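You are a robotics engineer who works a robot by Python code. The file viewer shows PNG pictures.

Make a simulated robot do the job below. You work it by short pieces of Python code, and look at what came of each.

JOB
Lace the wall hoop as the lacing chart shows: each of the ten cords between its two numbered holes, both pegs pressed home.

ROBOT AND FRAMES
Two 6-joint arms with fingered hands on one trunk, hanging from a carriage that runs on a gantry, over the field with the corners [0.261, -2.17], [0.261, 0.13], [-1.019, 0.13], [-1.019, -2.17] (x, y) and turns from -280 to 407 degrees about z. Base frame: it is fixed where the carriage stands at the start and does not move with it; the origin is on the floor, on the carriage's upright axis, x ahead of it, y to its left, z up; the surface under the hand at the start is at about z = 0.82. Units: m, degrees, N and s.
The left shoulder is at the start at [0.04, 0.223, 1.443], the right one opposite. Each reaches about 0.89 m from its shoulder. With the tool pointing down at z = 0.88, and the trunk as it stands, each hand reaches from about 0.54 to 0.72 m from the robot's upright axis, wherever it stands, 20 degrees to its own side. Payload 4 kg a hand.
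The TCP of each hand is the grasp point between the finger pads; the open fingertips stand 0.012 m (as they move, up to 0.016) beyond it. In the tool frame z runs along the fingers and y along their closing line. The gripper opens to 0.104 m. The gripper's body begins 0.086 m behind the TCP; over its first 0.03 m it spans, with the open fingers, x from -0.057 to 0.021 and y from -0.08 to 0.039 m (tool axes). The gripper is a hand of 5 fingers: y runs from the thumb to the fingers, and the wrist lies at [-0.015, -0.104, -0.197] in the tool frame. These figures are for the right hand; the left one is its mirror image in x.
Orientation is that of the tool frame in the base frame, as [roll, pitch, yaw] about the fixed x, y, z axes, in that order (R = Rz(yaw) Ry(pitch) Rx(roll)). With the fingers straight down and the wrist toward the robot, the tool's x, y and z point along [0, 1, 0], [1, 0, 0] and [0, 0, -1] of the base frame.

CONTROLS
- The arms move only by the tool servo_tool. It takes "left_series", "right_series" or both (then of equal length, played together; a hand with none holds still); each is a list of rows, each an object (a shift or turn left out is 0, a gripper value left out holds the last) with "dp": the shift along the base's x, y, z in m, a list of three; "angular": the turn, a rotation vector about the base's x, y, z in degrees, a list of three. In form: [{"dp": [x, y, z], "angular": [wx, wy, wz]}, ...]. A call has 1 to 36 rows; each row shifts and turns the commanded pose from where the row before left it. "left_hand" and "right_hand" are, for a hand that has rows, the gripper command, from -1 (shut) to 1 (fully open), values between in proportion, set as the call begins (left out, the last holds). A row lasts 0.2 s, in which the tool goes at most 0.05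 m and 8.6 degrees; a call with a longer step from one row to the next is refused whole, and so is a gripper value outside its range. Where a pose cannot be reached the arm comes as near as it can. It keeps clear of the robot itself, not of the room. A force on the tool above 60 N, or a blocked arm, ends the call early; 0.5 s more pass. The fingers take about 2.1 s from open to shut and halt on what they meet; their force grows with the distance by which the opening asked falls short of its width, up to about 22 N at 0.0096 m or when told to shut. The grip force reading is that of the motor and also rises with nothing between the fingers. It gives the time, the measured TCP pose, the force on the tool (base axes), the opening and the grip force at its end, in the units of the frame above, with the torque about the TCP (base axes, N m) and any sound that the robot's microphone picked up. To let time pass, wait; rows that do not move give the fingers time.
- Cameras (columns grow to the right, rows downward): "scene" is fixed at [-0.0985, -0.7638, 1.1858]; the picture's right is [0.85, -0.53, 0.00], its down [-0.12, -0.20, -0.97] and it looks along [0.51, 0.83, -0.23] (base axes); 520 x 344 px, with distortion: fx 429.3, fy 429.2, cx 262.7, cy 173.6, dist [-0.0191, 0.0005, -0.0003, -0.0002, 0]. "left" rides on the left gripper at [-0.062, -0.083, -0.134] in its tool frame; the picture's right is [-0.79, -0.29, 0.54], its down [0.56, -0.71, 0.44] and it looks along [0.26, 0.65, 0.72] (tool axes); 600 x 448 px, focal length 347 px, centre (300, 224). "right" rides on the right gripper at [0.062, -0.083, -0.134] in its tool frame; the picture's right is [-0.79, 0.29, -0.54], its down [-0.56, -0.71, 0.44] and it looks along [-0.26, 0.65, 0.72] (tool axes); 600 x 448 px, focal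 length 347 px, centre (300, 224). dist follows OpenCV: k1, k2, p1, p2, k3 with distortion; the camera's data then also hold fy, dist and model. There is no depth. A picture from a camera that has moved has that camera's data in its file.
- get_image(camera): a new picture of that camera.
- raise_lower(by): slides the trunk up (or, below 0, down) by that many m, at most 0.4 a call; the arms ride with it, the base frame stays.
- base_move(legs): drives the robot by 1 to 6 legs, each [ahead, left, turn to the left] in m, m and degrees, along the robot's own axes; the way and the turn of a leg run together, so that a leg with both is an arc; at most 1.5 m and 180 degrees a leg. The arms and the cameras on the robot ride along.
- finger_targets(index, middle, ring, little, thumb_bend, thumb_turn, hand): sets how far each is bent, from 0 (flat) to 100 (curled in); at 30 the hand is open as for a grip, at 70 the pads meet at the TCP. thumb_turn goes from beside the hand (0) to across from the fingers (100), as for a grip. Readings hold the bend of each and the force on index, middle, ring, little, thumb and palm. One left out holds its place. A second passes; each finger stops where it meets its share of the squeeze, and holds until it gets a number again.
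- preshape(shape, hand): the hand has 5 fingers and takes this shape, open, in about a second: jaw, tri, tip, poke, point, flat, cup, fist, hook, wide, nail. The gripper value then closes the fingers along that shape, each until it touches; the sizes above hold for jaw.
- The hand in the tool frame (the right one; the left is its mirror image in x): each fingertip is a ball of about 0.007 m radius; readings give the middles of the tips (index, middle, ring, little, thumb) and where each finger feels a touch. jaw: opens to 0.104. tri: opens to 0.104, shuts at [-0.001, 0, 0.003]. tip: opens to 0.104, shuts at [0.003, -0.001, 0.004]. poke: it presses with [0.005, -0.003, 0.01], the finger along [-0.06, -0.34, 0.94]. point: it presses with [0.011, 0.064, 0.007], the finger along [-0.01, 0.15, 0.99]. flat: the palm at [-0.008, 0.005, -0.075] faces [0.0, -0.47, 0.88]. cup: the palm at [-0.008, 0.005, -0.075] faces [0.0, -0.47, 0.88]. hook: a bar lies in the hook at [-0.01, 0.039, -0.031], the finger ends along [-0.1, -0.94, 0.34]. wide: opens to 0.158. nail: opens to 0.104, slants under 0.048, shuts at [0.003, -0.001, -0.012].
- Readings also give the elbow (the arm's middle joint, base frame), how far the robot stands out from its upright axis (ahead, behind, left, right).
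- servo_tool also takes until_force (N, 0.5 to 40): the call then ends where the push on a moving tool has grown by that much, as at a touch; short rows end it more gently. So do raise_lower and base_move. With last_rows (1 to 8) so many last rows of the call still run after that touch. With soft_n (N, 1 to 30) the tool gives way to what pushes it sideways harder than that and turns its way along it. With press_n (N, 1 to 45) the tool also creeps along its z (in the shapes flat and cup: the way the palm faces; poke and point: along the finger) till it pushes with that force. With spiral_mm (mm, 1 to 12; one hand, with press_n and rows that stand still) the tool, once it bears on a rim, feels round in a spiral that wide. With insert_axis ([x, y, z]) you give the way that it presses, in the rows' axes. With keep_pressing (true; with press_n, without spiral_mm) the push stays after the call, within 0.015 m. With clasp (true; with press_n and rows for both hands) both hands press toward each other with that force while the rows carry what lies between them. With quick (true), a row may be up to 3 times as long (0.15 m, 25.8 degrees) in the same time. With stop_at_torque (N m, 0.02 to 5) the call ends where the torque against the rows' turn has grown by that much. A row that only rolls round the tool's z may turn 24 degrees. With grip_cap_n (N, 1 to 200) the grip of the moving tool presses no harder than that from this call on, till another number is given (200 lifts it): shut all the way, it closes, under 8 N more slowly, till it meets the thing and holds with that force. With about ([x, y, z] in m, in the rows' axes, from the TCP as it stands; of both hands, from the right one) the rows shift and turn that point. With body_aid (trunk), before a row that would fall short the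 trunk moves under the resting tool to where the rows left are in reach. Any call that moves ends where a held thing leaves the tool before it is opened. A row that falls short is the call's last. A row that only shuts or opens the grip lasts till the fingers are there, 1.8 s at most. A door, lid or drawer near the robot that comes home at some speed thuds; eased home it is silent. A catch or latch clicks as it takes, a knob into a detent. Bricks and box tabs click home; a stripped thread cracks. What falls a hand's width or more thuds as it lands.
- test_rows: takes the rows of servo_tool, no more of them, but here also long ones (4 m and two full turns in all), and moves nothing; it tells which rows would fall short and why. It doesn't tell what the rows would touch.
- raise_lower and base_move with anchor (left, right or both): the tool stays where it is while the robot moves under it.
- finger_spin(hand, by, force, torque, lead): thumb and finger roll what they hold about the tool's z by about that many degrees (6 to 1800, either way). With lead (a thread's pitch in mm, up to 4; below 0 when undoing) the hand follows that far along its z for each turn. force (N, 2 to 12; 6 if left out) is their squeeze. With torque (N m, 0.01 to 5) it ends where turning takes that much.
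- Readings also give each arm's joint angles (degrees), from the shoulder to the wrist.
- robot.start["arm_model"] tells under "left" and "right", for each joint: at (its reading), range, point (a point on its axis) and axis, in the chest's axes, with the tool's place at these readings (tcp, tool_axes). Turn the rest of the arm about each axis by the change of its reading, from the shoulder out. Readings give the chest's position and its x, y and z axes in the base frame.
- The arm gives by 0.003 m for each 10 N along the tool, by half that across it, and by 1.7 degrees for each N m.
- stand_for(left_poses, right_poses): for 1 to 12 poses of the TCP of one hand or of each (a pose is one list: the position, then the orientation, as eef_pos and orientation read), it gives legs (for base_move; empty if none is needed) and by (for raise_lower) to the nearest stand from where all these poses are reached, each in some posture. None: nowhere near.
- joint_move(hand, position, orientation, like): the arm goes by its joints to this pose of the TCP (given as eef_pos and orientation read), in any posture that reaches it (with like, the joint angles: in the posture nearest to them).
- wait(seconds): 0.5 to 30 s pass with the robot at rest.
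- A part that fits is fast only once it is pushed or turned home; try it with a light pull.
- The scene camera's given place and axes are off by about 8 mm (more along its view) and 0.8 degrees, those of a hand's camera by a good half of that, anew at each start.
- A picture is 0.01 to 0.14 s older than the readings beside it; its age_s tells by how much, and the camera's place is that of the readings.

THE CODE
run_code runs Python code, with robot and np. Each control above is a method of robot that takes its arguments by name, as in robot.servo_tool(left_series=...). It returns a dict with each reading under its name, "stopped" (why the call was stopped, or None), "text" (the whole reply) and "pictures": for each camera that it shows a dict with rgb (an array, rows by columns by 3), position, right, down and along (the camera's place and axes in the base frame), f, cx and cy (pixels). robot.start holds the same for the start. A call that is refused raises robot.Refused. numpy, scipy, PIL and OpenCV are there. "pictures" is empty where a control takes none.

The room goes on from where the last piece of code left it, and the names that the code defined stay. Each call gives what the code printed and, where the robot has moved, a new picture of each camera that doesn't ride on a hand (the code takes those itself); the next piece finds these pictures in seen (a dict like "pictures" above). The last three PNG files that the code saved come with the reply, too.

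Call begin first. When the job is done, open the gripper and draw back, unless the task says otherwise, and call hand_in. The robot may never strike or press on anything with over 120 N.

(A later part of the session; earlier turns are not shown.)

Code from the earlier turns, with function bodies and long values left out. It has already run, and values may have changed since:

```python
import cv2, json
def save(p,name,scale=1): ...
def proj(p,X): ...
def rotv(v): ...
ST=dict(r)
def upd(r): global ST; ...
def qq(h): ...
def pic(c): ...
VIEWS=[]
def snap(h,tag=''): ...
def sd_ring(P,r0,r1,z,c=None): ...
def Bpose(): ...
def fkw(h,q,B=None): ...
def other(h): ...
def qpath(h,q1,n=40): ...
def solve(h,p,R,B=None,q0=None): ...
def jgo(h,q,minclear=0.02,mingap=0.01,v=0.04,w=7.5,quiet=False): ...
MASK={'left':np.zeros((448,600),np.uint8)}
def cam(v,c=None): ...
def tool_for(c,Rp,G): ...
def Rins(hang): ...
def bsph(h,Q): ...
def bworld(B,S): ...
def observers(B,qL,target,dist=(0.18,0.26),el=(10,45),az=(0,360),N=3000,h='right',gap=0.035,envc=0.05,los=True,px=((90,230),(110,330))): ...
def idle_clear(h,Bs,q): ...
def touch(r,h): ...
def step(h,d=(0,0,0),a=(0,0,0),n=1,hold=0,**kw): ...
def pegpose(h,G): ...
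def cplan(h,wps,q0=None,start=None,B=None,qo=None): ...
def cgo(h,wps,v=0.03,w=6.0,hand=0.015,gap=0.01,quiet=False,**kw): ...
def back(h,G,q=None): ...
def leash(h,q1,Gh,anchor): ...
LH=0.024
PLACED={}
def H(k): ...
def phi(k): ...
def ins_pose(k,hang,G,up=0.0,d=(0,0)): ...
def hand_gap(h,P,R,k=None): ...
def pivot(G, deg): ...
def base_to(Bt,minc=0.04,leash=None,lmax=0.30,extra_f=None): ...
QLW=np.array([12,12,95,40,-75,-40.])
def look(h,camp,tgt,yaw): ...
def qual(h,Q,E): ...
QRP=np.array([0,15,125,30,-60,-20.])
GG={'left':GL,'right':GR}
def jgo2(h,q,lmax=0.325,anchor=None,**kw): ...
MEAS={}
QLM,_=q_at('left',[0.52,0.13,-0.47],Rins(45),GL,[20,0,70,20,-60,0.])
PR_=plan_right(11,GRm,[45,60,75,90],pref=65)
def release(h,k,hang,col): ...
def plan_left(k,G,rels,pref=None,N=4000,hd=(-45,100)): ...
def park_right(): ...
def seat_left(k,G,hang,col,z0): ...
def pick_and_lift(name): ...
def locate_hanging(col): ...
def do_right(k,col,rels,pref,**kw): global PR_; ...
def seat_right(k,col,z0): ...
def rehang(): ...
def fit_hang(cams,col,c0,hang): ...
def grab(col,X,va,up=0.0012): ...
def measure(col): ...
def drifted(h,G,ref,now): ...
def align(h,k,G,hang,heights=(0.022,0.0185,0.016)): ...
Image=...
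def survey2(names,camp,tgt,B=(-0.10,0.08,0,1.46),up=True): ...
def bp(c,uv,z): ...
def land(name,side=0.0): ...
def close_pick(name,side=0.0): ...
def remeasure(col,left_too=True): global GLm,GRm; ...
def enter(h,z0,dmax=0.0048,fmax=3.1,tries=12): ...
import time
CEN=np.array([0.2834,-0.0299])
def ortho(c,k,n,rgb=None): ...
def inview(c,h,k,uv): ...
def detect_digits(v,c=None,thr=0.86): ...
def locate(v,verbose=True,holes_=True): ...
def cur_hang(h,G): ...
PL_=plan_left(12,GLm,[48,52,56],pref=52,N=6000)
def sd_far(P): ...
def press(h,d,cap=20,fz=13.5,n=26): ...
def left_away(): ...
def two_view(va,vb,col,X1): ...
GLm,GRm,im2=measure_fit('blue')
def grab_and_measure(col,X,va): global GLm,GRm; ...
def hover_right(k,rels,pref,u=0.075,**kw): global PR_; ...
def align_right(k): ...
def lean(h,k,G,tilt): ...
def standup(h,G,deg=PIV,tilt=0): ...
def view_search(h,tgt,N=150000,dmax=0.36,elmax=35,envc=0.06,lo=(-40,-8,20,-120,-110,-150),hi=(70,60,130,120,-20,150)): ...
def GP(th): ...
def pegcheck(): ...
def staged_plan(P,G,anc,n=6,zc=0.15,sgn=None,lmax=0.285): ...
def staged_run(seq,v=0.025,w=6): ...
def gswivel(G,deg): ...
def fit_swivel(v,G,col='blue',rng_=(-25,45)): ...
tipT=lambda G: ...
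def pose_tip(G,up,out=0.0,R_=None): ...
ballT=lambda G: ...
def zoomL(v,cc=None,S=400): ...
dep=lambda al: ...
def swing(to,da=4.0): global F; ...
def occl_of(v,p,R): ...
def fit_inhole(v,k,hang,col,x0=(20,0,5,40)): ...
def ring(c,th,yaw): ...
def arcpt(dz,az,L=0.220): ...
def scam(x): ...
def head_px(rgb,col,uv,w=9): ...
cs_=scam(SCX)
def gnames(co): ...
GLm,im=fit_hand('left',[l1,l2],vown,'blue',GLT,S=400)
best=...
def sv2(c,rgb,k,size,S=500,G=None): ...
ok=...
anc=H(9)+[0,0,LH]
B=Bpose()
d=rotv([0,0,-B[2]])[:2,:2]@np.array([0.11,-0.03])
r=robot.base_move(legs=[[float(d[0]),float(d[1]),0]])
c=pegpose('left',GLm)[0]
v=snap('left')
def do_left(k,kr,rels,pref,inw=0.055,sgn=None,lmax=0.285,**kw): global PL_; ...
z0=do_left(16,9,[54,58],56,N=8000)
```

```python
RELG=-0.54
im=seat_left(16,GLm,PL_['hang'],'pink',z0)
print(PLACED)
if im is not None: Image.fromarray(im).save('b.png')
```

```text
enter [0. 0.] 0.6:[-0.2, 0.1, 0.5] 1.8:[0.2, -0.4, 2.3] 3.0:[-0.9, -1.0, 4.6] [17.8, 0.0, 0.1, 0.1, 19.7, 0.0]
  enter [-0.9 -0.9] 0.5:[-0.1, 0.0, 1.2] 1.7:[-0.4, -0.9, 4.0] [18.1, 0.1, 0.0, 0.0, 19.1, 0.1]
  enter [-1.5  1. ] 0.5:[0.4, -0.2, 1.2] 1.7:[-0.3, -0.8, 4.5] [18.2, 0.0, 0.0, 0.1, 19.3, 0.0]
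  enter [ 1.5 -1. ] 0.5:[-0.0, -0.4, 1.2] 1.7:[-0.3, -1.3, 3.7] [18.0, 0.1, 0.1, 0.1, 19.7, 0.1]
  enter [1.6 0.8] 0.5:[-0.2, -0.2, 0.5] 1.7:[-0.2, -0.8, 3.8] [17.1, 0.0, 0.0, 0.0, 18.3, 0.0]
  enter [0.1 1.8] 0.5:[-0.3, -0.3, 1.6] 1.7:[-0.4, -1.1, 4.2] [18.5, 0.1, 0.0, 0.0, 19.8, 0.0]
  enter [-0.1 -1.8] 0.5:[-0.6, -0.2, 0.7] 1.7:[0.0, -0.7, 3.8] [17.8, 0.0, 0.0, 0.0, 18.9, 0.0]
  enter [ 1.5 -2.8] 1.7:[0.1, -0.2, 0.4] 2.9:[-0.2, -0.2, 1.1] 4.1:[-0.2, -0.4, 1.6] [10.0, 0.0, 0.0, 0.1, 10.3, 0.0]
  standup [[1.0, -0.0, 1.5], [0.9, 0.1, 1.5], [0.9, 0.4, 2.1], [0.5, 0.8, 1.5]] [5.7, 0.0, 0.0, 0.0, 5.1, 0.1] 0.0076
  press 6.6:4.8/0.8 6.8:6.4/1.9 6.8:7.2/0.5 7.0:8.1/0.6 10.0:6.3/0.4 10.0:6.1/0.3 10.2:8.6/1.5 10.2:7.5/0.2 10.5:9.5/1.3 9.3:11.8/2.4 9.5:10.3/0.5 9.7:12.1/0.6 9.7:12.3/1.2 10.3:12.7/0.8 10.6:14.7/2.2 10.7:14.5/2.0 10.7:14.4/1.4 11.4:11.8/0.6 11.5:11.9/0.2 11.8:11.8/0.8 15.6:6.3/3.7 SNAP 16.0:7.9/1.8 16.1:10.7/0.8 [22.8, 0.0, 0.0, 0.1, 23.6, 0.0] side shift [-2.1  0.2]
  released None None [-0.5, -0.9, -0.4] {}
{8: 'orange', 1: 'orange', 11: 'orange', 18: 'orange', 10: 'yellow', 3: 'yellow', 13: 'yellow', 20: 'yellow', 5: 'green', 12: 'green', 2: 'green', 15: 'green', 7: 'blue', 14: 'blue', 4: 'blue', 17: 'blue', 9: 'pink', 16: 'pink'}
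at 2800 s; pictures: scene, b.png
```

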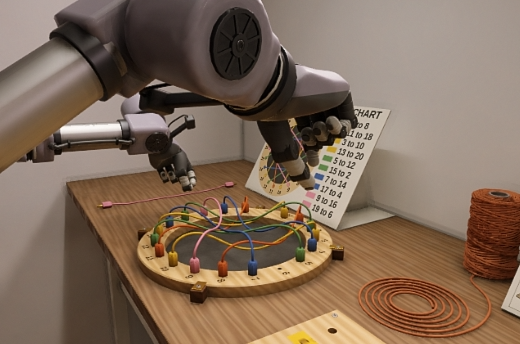

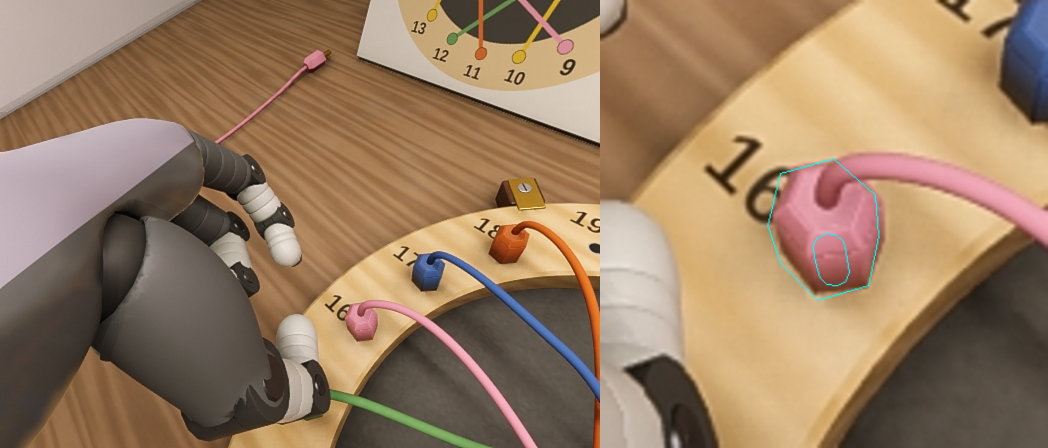

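```python
left_away(); jgo('left',QLW,quiet=True)
pick_and_lift('pink2F')
X,va=locate_hanging('pink')
```

```text
lowest tcp on the way 1.018
pick stand [-0.018  0.002  3.983  1.401] 0.98 0.93 hand [0.0385, 0.0418, 0.0118]
base [-0.019  0.002  3.974  1.402] clear 0.112
pink2F [0.4793 0.383 ] -3.4 7.3 moved mm [ 0.6 -0.2]
down [[0.4788, 0.3631, 0.8263], [0.4804, 0.4043, 0.8281]] [2.7, 0.0, 0.0, 0.1, 0.0, 0.0] ['left_touch: [[-0.0109, 0.0156, -0.0051], -, -, -, -]']
t 2828.1 w 0.0116 gf 3.2 ff [2.6, 0.1, 0.0, 0.0, 2.7, 0.0] F [-0.2, 0.2, 0.0] [-0.0072  0.0101 -0.0118] [-0.0002 -0.016  -0.0126] ['left_touch: [[-0.0046, 0.006, -0.013], -, -, -, [-0.0021, -0.0101, -0.013]]'] None
t 2843.3 w 0.01 gf 9.2 ff [8.0, 0.0, 0.1, 0.1, 7.9, 0.0] F [-0.7, -0.4, -0.2] [-0.0072  0.0101 -0.0118] [ 0.0001 -0.0156 -0.0127] ['left_touch: [[-0.0034, 0.0054, -0.0101], -, -, -, [-0.0016, -0.0099, -0.0115]]'] None
base [-0.17  -0.031  0.074  1.53 ] clear 0.116
hanging clear 0.105 0.95
left jgo None q [  63.4  -15.3   69.5   25.  -105.9    2.4] dq 0.2 t 2857.5
base [-0.33  -0.029  0.063  1.529] clear 0.147
t 2859.3 w 0.0102 gf 8.8 ff [8.1, 0.1, 0.0, 0.1, 8.2, 0.0] F [-0.8, 0.2, -1.2] [-0.0072  0.0101 -0.0118] [ 0.     -0.0152 -0.0137] ['left_touch: [[-0.0032, 0.0053, -0.0097], -, -, -, [-0.0011, -0.0097, -0.0107]]'] None
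swing px [0. 0. 0. 0.] at [ 0.3055 -0.0402  1.0939] [0.1, 0.1]
at 2878 s; pictures: scene, a.png
```

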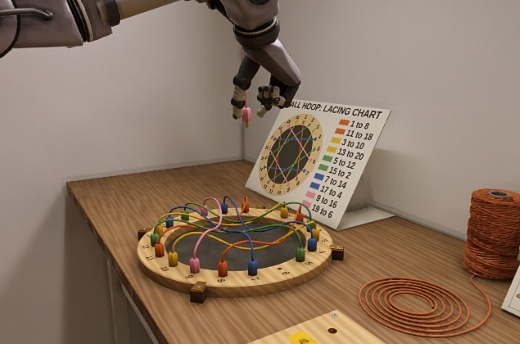

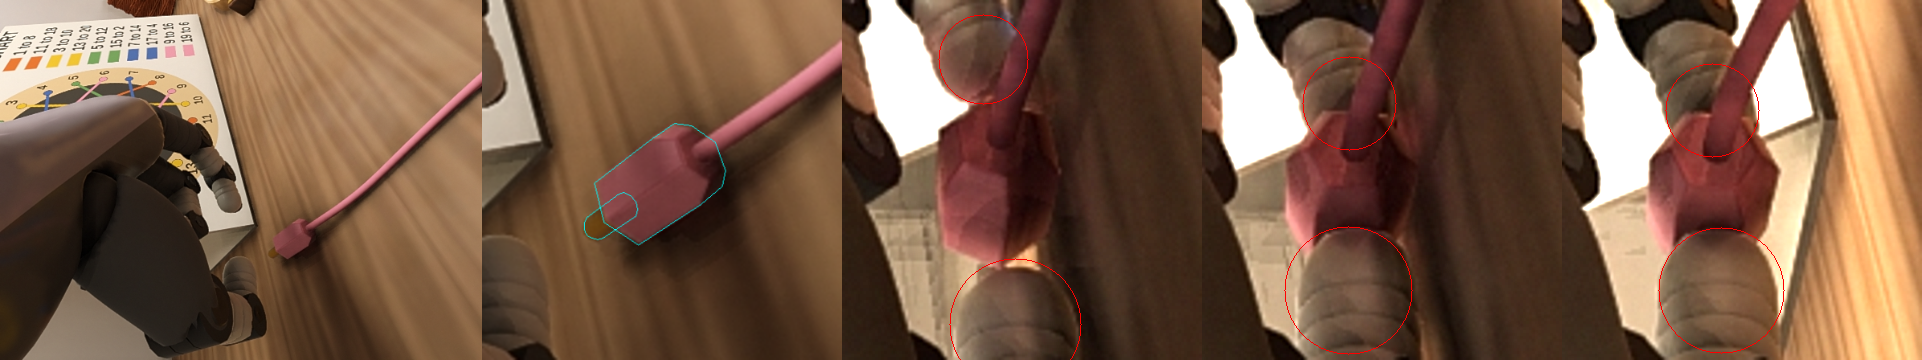

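```python
grab_and_measure('pink',X,va)
for r in (-15,-8,0,8,15,25): print('R6',r,(np.array(hand_gap('right',*ins_pose(6,phi(6)+r,GRm,0),6))*1000).round())
for r in (40,46,52,58,65): print('L19',r,(np.array(hand_gap('left',*ins_pose(19,phi(19)+r,GLm,0.0095),19))*1000).round(),(np.array(hand_gap('left',*ins_pose(19,phi(19)+r,pivot(GLm,22),0),19))*1000).round())
print(touch(ST,'left'),ST['left_finger forces'])
```

```text
height 1.092 seen 1.0939
hang fit [-1.5 -0.6  0. ] 12.1 flat off -4
centre by [-0.2  0.3 -0.3] flat off 4
t 2888.5 w 0.0096 gf 13.4 ff [12.8, 0.0, 0.0, 0.0, 12.9, 0.0] F [0.13, -0.04, 0.04] [0.0057 0.0104 0.0044] [-0.0011 -0.0118  0.0039] ['right_touch: [[0.0056, 0.0077, 0.0039], -, -, -, [-0.0004, -0.0071, 0.0032]]'] None
left in hand: d [-0.2  1.7  0.1] tip [-0.2  1.6  2. ] tilt [-4.1 -0.2] roll 39 shifts [-1.1  1.7 -0.1  1.8] score [6.6, 10.0, 3.7]
right in hand: d [-1.6 -0.4  0.5] tip [-1.6  0.2  0.9] tilt [-0.8  1.1] roll 25 shifts [-1.4  2.5 -0.3  2.3] score [8.1, 9.5, 4.2]
tips above hoop when home [0.0092 0.0108]
R6 -15 [11.  5. 41.]
R6 -8 [11.  6. 41.]
R6 0 [11.  8. 43.]
R6 8 [11.  5. 46.]
R6 15 [11.  2. 50.]
R6 25 [11. -1. 56.]
L19 40 [-7.  4. 62.] [ 2.  3. 64.]
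L19 46 [-7.  4. 65.] [-0.  5. 64.]
L19 52 [-7.  5. 66.] [-1.  9. 64.]
L19 58 [-7.  7. 68.] [-1. 10. 65.]
L19 65 [-6.  5. 70.] [-1.  6. 67.]
['left_touch: [[-0.0054, 0.0059, -0.0099], -, -, -, [-0.0011, -0.0099, -0.0119]]'] [9.0, 0.0, 0.1, 0.1, 9.0, 0.1]
at 2926 s; pictures: scene, b.png
```

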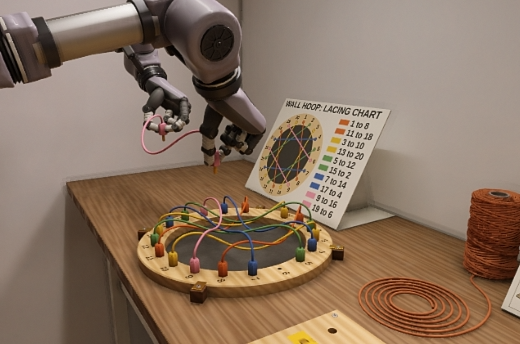

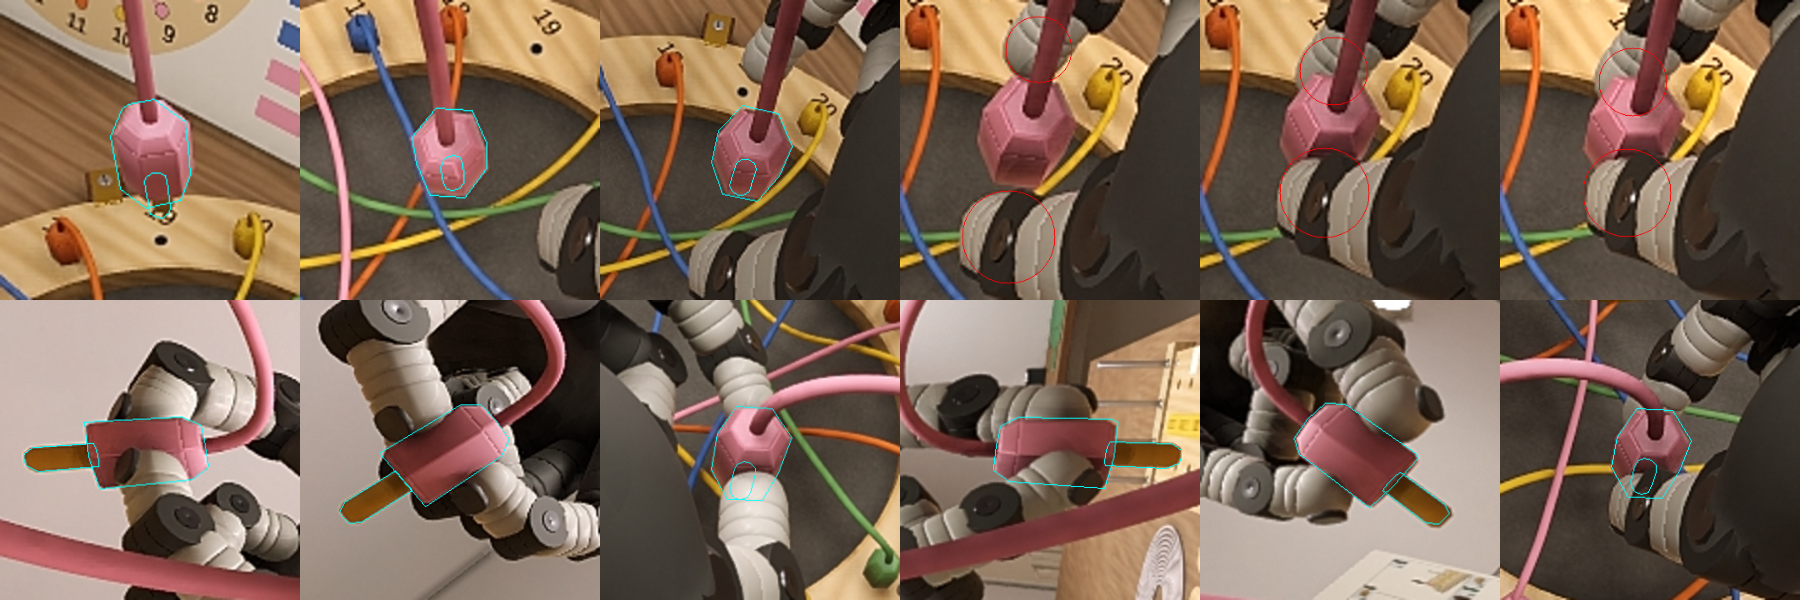

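```python
def detect_pegs(v,c=None,maxn=5,verbose=False):
    c=cam(v) if c is None else c; c=dict(c,rgb=v['rgb']); out={}; cand=[]
    for k,col in PLACED.items():
        P_=H(k)+[0,0,LH/2]; dv=P_-c['position']; z=dv@c['along']
        if z<0.09 or np.linalg.norm(dv)>0.34: continue
        uv=proj(c,P_); r=int(0.017*c['f']/z)
        if not(r<uv[0]<599-r and r<uv[1]<447-r) or MASK[v['h']][int(uv[1])-r:int(uv[1])+r,int(uv[0])-r:int(uv[0])+r].mean()>0.03: continue
        cand.append((np.linalg.norm(dv),k,col,P_))
    for _,k,col,P_ in sorted(cand)[:maxn]:
        c_,R_,sc=fit_hang([c],col,P_,0); 
        if verbose: print('   ',k,col,((c_-P_)[:2]*1000).round(1),round(sc,1))
        if np.linalg.norm(c_-P_)<0.0035 and sc>5: out[k]=proj(c,c_)
    return out
t0=time.time(); P0=dict(PLACED)
for i in [v['i'] for v in VIEWS if v['h']!='scene' and v['tp'][2]<0.90 and np.linalg.norm(v['tp'][:2]-CEN)<0.2 and v['i']>320 and locate(v,False)[3]>=3][::3][:8]:
    v=VIEWS[i]; p,R,cc,n=locate(v,False); print(i,v['h'],n); detect_pegs(v,cc,verbose=True)
print(time.time()-t0)
```

```text
330 right 3
    8 orange [0. 1.] 6.4
    9 pink [ 35.2 -53.7] -0.0
    3 yellow [14.5  4.2] 8.6
433 left 3
    20 yellow [ 5.4 -4.5] 6.7
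    1 orange [ 2.1 -2.3] -4.2
4.608318567276001
at 2926 s; pictures: none, as the robot has not moved
```

```python
def goto_right(P):
    jgo2('left',QLM) if np.abs(qq('left')-QLM).max()>3 else None
    for lm in (0.285,0.30,0.31):
        a=back('left',GG['left']); L1=leash('right',P['qup'],GG['right'],a); L2=leash('left',P['qL'],GG['left'],back('right',GG['right'],P['qup']))
        L3=leash('left',P['qL'],GG['left'],back('right',GG['right'])); L4=leash('right',P['qup'],GG['right'],back('left',GG['left'],P['qL']))
    print('leash',round(max(L1,L2),3),round(max(L3,L4),3))
    if max(L1,L2)<=max(L3,L4): jgo2('right',P['qup'],lmax=0.31); jgo2('left',P['qL'],lmax=0.31)
    else: jgo2('left',P['qL'],lmax=0.31); jgo2('right',P['qup'],lmax=0.31)
    base_to(P['B'])
vs=hover_right(6,[-3,0,3],0,N=10000)
drifted('left',GLm,MEAS['l'][2],vs[1]); drifted('right',GRm,MEAS['r'][2],vs[0]); print(touch(ST,'left'))
```

```text
right plan 6 B [-0.299 -0.012 -1.7    1.474] rel 0.0 scores 0.92 0.89 qR [ 23.  -4.  52.  15. -40.  12.] qL [ 31.  -7.  62.  40. -87. -26.] gaps [11.  8. 43.] n 2442
leash 0.301 0.242
base [-0.299 -0.013 -1.776  1.472] clear 0.096
  drift px [1.2 0.5] ncc 0.89 side mm 0.29 pivot deg -0.9
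  drift px [0.1 0.1] ncc 0.86 side mm -0.03 pivot deg 0.1
['left_touch: [[-0.005, 0.0054, -0.0109], -, -, -, [-0.001, -0.0097, -0.0126]]']
at 2935 s; pictures: scene, a.png
```

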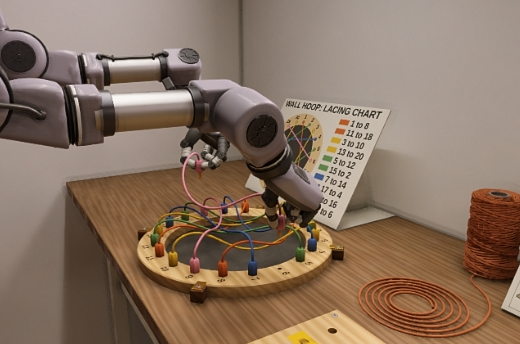

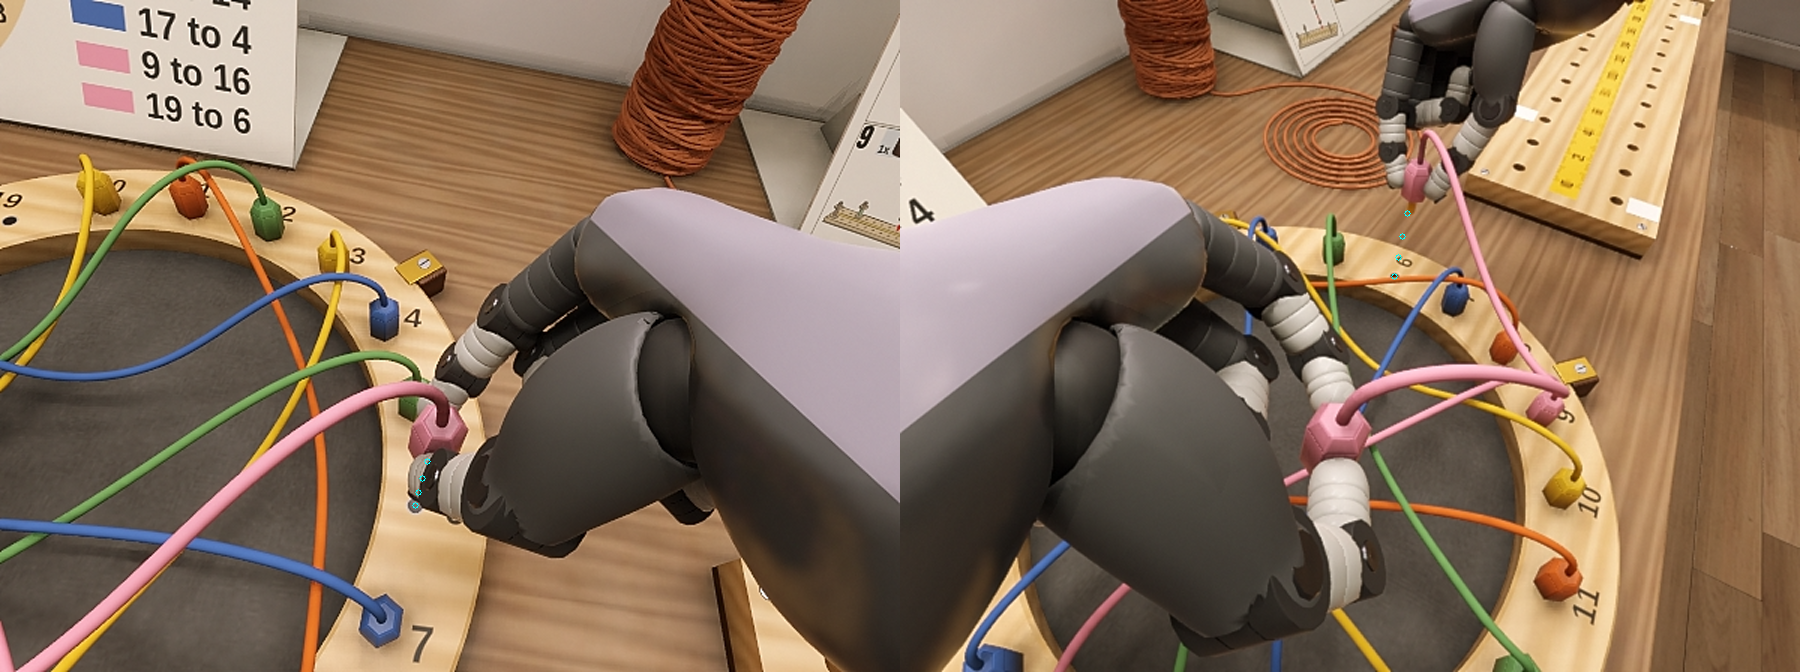

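```python
z0=align_right(6)
vl=snap('left'); pl,Rl,cl,nl=locate(vl); sc_=np.mean([pic('scene')['rgb'].astype(float) for i in range(3)],0).astype(np.uint8); u,w=proj(cs_,H(6)).round().astype(int)
Image.fromarray(np.hstack([sv2(cl,vl['rgb'],6,40,S=600),cv2.resize(sc_[w-25:w+15,u-20:u+20],(600,600),interpolation=cv2.INTER_CUBIC)])).save('b.png')
```

```text
drift px [ 0.7 -0.2] ncc 0.79 side mm 0.13 pivot deg 0.5
  tip over hole 6 [-0.3 -0.5  8.1] marks 2 reading [-0.2 -0.6  8. ]
  tip over hole 6 [0.7 0.7 3.7] marks 1 reading [0.9 0.  3.9]
  tip over hole 6 [0.1 0.5 2.3] marks 2 reading [1.2 0.3 1.4]
[14.1, 0.1, 0.1, 0.1, 14.1, 0.0] [0.5, 0.5, -0.6]
locate left [] [10] med px 0.23 vs reading mm [-0.9  0.3 -0.1]
at 2939 s; pictures: scene, a.png, b.png
```

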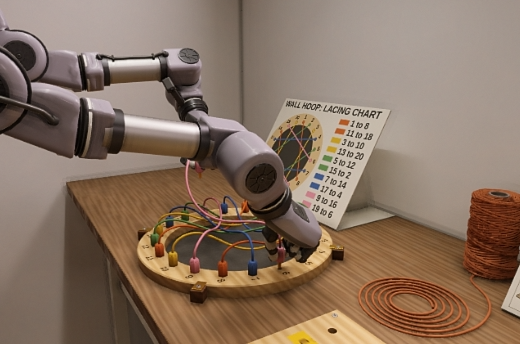

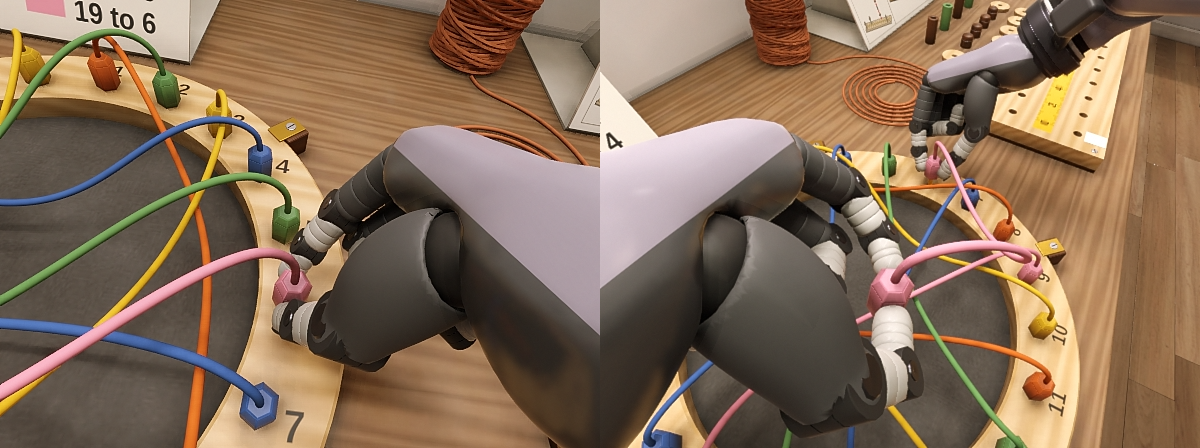

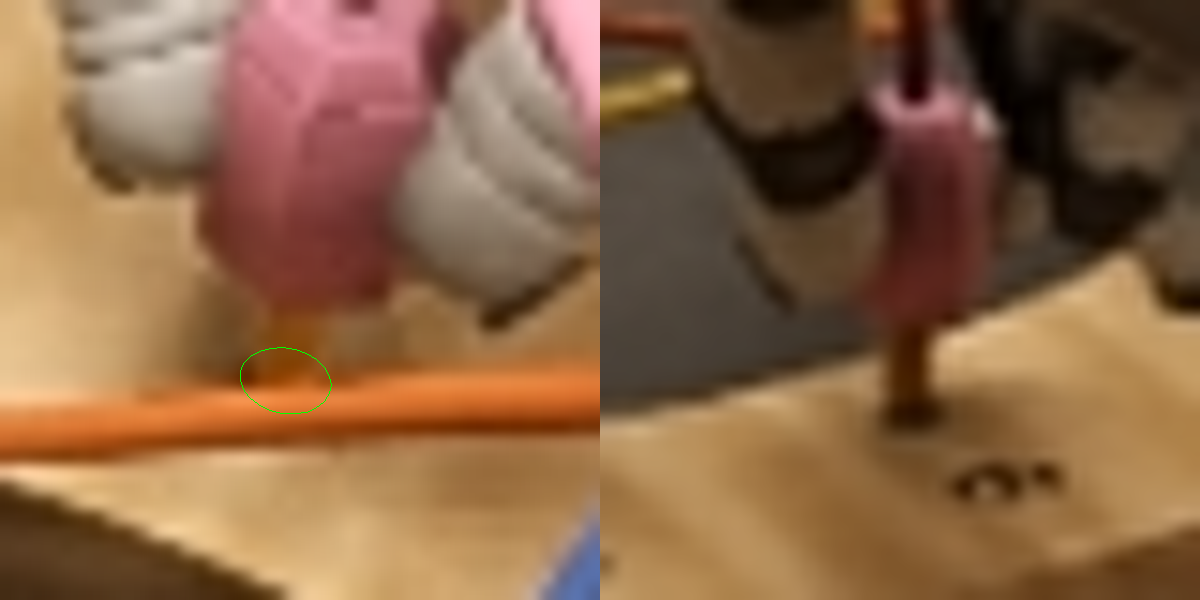

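```python
RELG=-0.56
ok=seat_right(6,'pink',z0); print(ok,PLACED)
```

```text
enter [0. 0.] 3.3:[0.5, -0.2, 1.4] 4.5:[0.6, 0.2, 2.4] 4.8:[0.5, 0.2, 2.9] [14.5, 0.0, 0.0, 0.0, 13.8, 0.0]
  press 5.2:2.1/0.9 7.8:2.6/0.4 8.0:3.9/1.2 8.4:4.4/0.6 9.5:6.5/0.6 9.9:7.2/1.7 10.0:7.2/0.2 12.0:5.7/1.2 13.3:6.1/0.7 SNAP 13.7:5.7/0.7 13.8:6.5/0.9 13.9:8.2/1.0 14.0:8.7/1.0 [20.0, 0.0, 0.0, 0.0, 20.7, 0.0] side shift [-1.5  0.4]
  released None None [0.1, -0.1, 0.4] {}
True {8: 'orange', 1: 'orange', 11: 'orange', 18: 'orange', 10: 'yellow', 3: 'yellow', 13: 'yellow', 20: 'yellow', 5: 'green', 12: 'green', 2: 'green', 15: 'green', 7: 'blue', 14: 'blue', 4: 'blue', 17: 'blue', 9: 'pink', 16: 'pink', 6: 'pink'}
at 2960 s; pictures: scene, b.png
```

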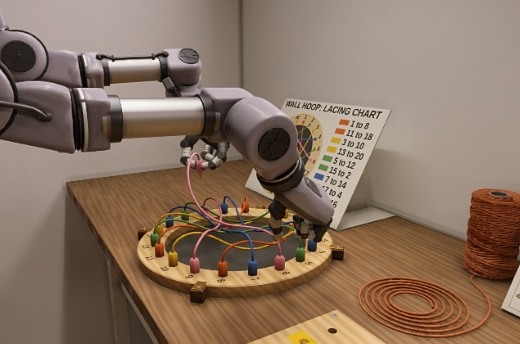

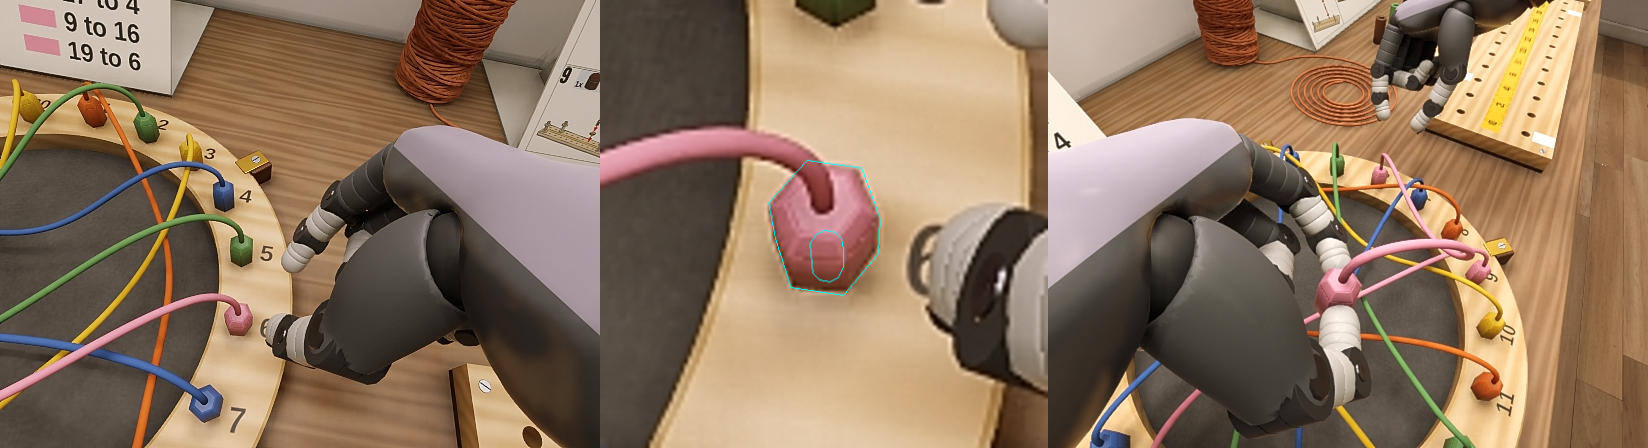

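```python
align0=align
def align(h,k,G,hang,heights=(0.030,0.025,0.022)): return align0(h,k,G,hang,heights)
try: z0=do_left(19,6,[54,58],56,N=8000)
finally: align=align0
z0=lean('left',19,GLm,8); print(ST['left_finger forces'],ST['left_contact_force'],touch(ST,'left'))
v=snap('left'); sc_=np.mean([pic('scene')['rgb'].astype(float) for i in range(3)],0).astype(np.uint8); u,w=proj(cs_,H(19)).round().astype(int)
Image.fromarray(np.hstack([cv2.resize(v['rgb'],(803,600)),cv2.resize(sc_[w-25:w+15,u-20:u+20],(600,600),interpolation=cv2.INTER_CUBIC)])).save('a.png')
```

```text
left plan 19 B [ -0.243  -0.03  -11.721   1.43 ] rel 58.0 score 1.12 q [ 24.   5.  54.  37. -37.  17.] [ 25.  -2.  51.  -2. -38.  32.] gaps [-7.  7. 65.]
staged: turn 57 margins [0.03  0.14  0.024 0.146 0.198 0.008]
  drift px [0.8 0.7] ncc 0.73 side mm 0.33 pivot deg -0.5
  tip over hole 19 [-0.2 -0.8 17.3] marks 0 reading [ 0.2 -0.8 17.5]
  tip over hole 19 [-0.3  1.1  9.5] marks 0 reading [-0.5  1.   9.9]
  tip over hole 19 [-1.3 -0.2  8.2] marks 0 reading [-1.4 -0.3  8.5]
  drift px [0.9 1.1] ncc 0.78 side mm 0.51 pivot deg -0.6
  leaned tip [-0.3 -0.1  9.3] 0
  leaned tip [ 0.8 -0.5  1.2] 0
[8.4, 0.1, 0.1, 0.0, 8.4, 0.1] [0.1, 0.2, -0.4] ['left_touch: [[-0.0047, 0.0063, -0.0112], -, -, -, [-0.0003, -0.01, -0.0127]]']
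at 2990 s; pictures: scene, a.png
```

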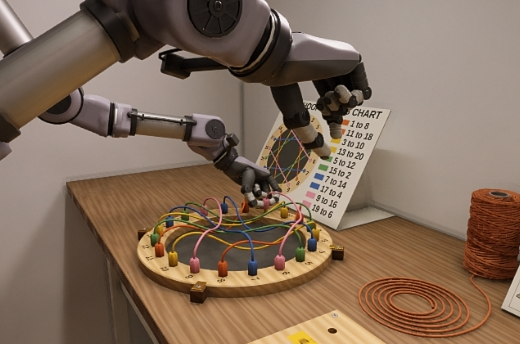

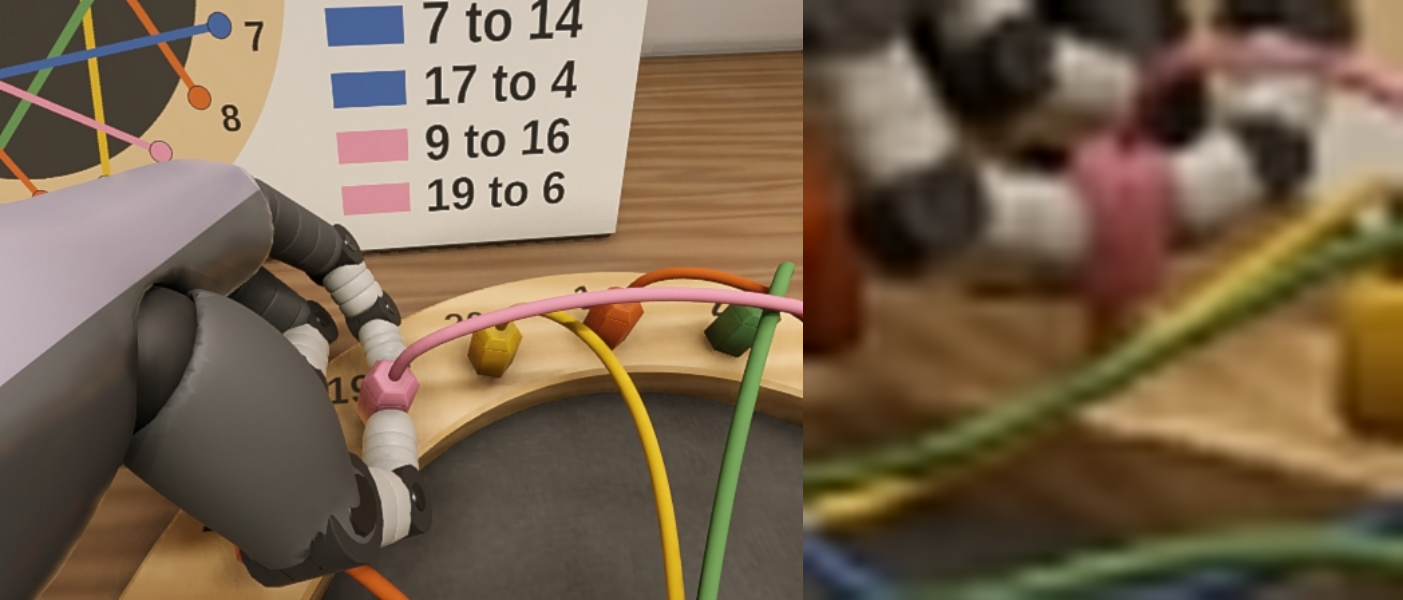

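```python
d,F=enter('left',z0+0.0004,dmax=0.0037,tries=14); print(d,F)
save(snap('left'),'a.png',1.2)
```

```text
enter [0. 0.] 1.6:[0.0, -0.6, 0.7] 2.8:[0.4, -0.9, 1.4] 3.7:[-0.1, -0.9, 2.2] [17.2, 0.0, 0.1, 0.1, 17.8, 0.0]
0.0037 [-0.14 -0.9   2.22]
at 2993 s; pictures: scene, a.png
```

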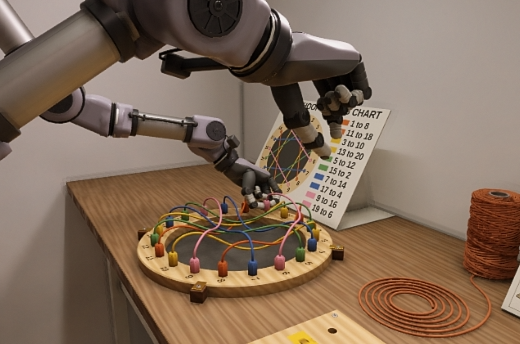

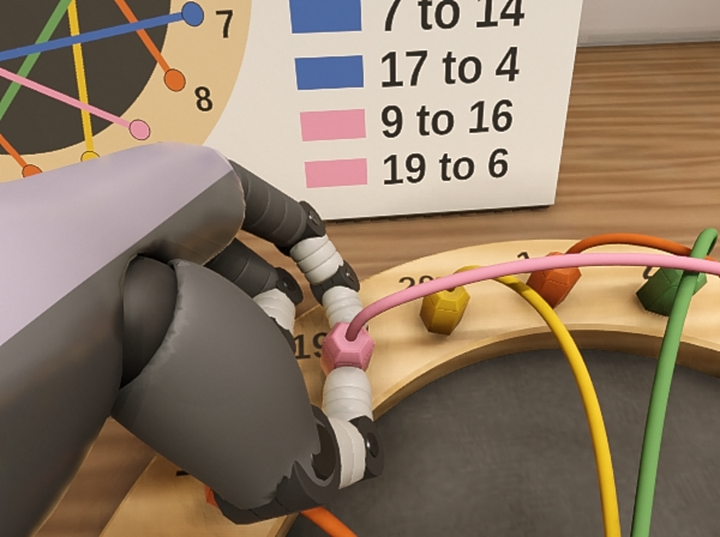

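```python
step('left',[0,-0.0003,0],hold=2)
for pv in (22,27): print(pv,(np.array(hand_gap('left',*ins_pose(19,PL_['hang'],pivot(GLm,pv),-0.002),19))*1000).round(1))
d+=standup('left',GLm,deg=27,tilt=8)
ok=press('left',d,cap=24,fz=14); RELG=-0.55
if ok: Image.fromarray(release('left',19,PL_['hang'],'pink')).save('b.png')
print(ok,len(PLACED))
```

```text
22 [-2.9 10.2 64. ]
27 [ 0.5 10.2 64.2]
  standup [[0.7, 0.2, 1.6], [1.6, -0.5, 2.1], [1.5, -0.9, 1.3], [1.3, -0.5, 0.9]] [5.6, 0.0, 0.0, 0.1, 4.4, 0.0] 0.0088
  press 5.1:2.5/0.7 7.6:3.0/1.1 7.7:4.2/1.2 7.9:6.0/1.1 8.1:8.6/2.6 8.9:9.9/1.7 8.9:9.9/1.0 10.3:9.5/0.4 10.8:9.9/1.6 11.0:9.8/0.6 11.0:10.2/0.2 12.1:11.7/1.0 12.1:11.6/1.0 15.1:6.5/2.7 SNAP 15.6:8.2/0.6 15.6:7.9/1.1 15.9:11.5/2.2 [21.7, 0.0, 0.1, 0.1, 24.2, 0.0] side shift [-2.5 -0.7]
  released None None [0.3, 0.5, -0.3] {}
True 20
at 3019 s; pictures: scene, b.png
```

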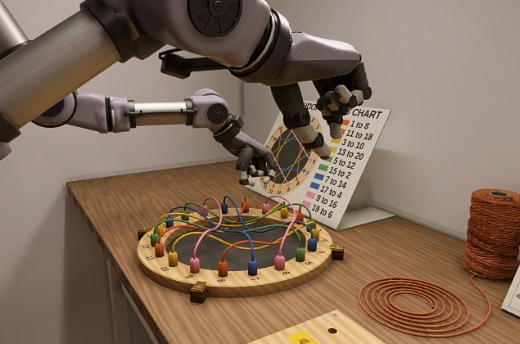

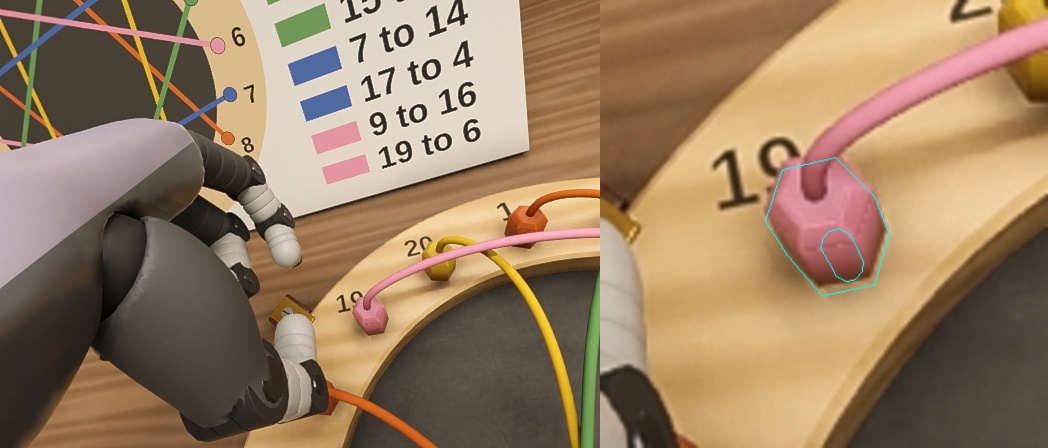

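```python
left_away(); jgo('left',QLW,quiet=True); base_to((-0.2,-0.10,0,1.53))
OV2=[]
for camp,tgt in [((0.22,0.10,1.22),(0.30,0.14,0.84)),((0.25,0.05,1.20),(0.24,0.09,0.84))]:
    try: OV2.append(look('left',camp,tgt,0))
    except RuntimeError as e: print(e)
Image.fromarray(cv2.resize(np.hstack([v['rgb'] for v in OV2]),None,fx=1.6,fy=1.6,interpolation=cv2.INTER_CUBIC)).save('a.png')
```

```text
lowest tcp on the way 1.019
base [-0.201 -0.1    0.115  1.529] clear 0.184
left jgo None q [  1.8  -0.2 109.9   9.1 -95.6  34.4] dq 0.2 t 3030.3
left jgo None q [   7.6   -9.7   99.9   -1.1 -104.4   35.2] dq 0.6 t 3031.6
at 3032 s; pictures: scene, a.png
```

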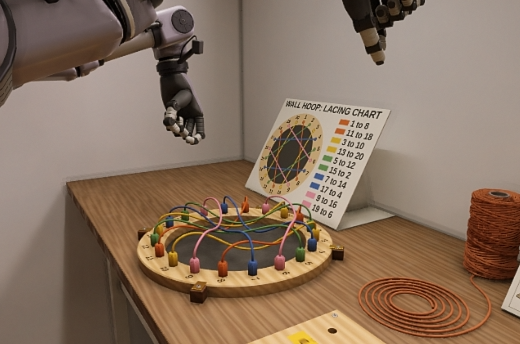

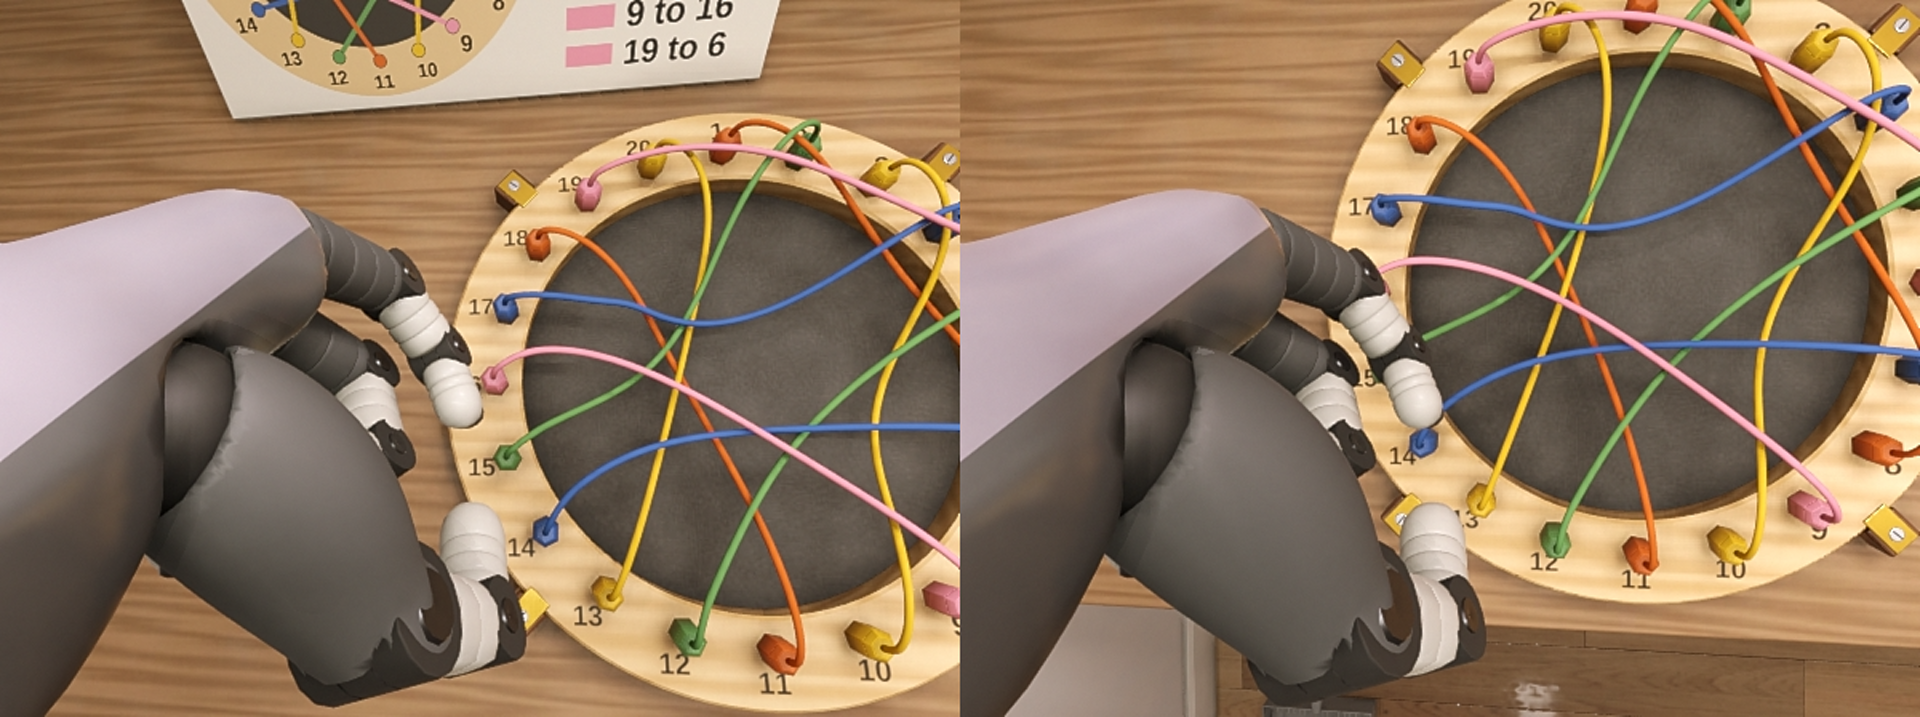

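```python
def laced_clear(h,Qs,B=None):
    B=Bpose() if B is None else B; S,r=bsph(h,np.atleast_2d(Qs)); W=bworld(B,S); return (sd_ring(W,-1,0.185,0.955,CEN)-r).min(1)
def side_pose(h,k,az,el=(2,14),dist=(0.20,0.28),B=None):
    B=Bpose() if B is None else B
    O=observers(B,qq(other(h)),H(k)+[0,0,0.005],dist=dist,el=el,az=az,los=False,N=9000,h=h,gap=0.04,envc=0.028,px=((80,200),(120,330)))
    if O is None: return None
    lc=laced_clear(h,O['Q'],B); sq=qual(h,O['Q'],np.zeros(len(lc))); ok=(lc>0.015)&(sq>0.4)
    if not ok.any(): return None
    s=np.where(ok,-O['el']/10-O['d']/0.05-0.002*np.abs(O['Q']-qq(h)).sum(1),-99); i=s.argmax(); print(h,k,O['Q'][i].round(),'az',O['az'][i].round(),'el',O['el'][i].round(),'d',O['d'][i].round(3)); return O['Q'][i]
jgo('left',QLW,quiet=True)
for B in [(-0.45,-0.03,0,1.36),(-0.25,-0.03,0,1.36),(-0.1,0.05,-20,1.38)]:
    B=np.array(B,float); print(B,idle_clear('right',B[None],QRP),idle_clear('left',B[None],QRP))
    for h,k,az in [('left',18,(90,150)),('left',15,(90,180)),('left',12,(130,200)),('right',10,(170,240)),('right',7,(190,270)),('right',4,(230,300))]: side_pose(h,k,az,B=B)
```

```text
[-0.45 -0.03  0.    1.36] [0.123] [0.2051]
left 18 [  37.   12.   45.  104.  -36. -141.] az 149.0 el 13.0 d 0.28
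left 15 [  15.   13.   61.  153.  -28. -160.] az 161.0 el 5.0 d 0.202
left 12 [   1.    0.   90.   96.  -50. -147.] az 150.0 el 3.0 d 0.201
right 10 [  -2.    7.   84.  137.  -32. -157.] az 209.0 el 3.0 d 0.209
right 7 [   4.   13.   79.  132.  -36. -163.] az 195.0 el 2.0 d 0.25
[-0.25 -0.03  0.    1.36] [0.123] [0.1991]
left 18 [  19.   18.   59.  126.  -44. -138.] az 133.0 el 6.0 d 0.208
left 15 [  17.   24.   59.  122.  -71. -129.] az 108.0 el 7.0 d 0.201
left 12 [ -28.   11.  109.  125.  -50. -161.] az 144.0 el 3.0 d 0.202
right 10 [ -26.   12.  112.  105.  -59. -152.] az 224.0 el 2.0 d 0.217
right 7 [ -30.   21.  116.  116.  -24. -155.] az 201.0 el 4.0 d 0.266
[ -0.1    0.05 -20.     1.38] [0.1374] [0.1323]
left 18 [  10.   31.   58.  132.  -86. -138.] az 94.0 el 6.0 d 0.201
left 15 [ -51.   -6.   94. -150.  -51.  126.] az 178.0 el 3.0 d 0.21
left 12 [-47.  -6.  76. 139. -47. -34.] az 144.0 el 6.0 d 0.247
right 10 [ -35.   20.  100.  148.  -54. -156.] az 209.0 el 4.0 d 0.205
right 7 [ -32.   13.  117.  100.  -21. -138.] az 193.0 el 10.0 d 0.212
at 3035 s; pictures: scene
```

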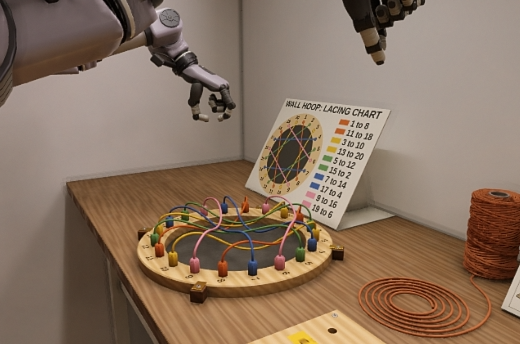

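```python
def safe_jgo(h,q):
    Qp=np.array(qpath(h,q,25)[0]); m=laced_clear(h,Qp).min()
    if m<0.008: raise RuntimeError(f'near cords {m}')
    return jgo(h,q,quiet=True)
def visit(h,q,up=0.13):
    p,R=fkw(h,q); qm,e=solve(h,p+[0,0,up],R,None,q)
    if e>1e-3: raise RuntimeError('no high pose')
    safe_jgo(h,qm); ps,Q,info=cplan(h,[(p,R)])
    if laced_clear(h,np.array(Q)).min()<0.008: raise RuntimeError('near cords')
    cgo(h,[(p,R)],v=0.02,quiet=True); upd(robot.wait(seconds=0.5)); v=snap(h); step(h,[0,0,up],n=5); return v
jgo('left',QRP,quiet=True); base_to((-0.25,-0.03,0,1.38)); SV=[]
for k,az in [(18,(100,145)),(15,(100,150)),(12,(135,175))]:
    try:
        q=side_pose('left',k,az); SV.append(visit('left',q))
    except Exception as e: print(k,e)
safe_jgo('left',QRP)
def upright(v):
    c=cam(v); ang=np.degrees(np.arctan2(-c['right'][2],-c['down'][2])); im=Image.fromarray(v['rgb']).resize((1200,896),Image.LANCZOS); return np.array(im.rotate(-ang,resample=Image.BICUBIC,expand=False))
Image.fromarray(np.hstack([cv2.resize(v['rgb'],(660,493)) for v in SV])).save('a.png')
```

```text
base [-0.25  -0.03   0.115  1.381] clear 0.143
left 18 [  18.   17.   58.  128.  -46. -147.] az 137.0 el 6.0 d 0.206
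left 15 [  11.   24.   59.  130.  -63. -124.] az 120.0 el 7.0 d 0.201
left 12 [ -22.   14.   94.  142.  -55. -157.] az 141.0 el 2.0 d 0.202
at 3059 s; pictures: scene, a.png
```

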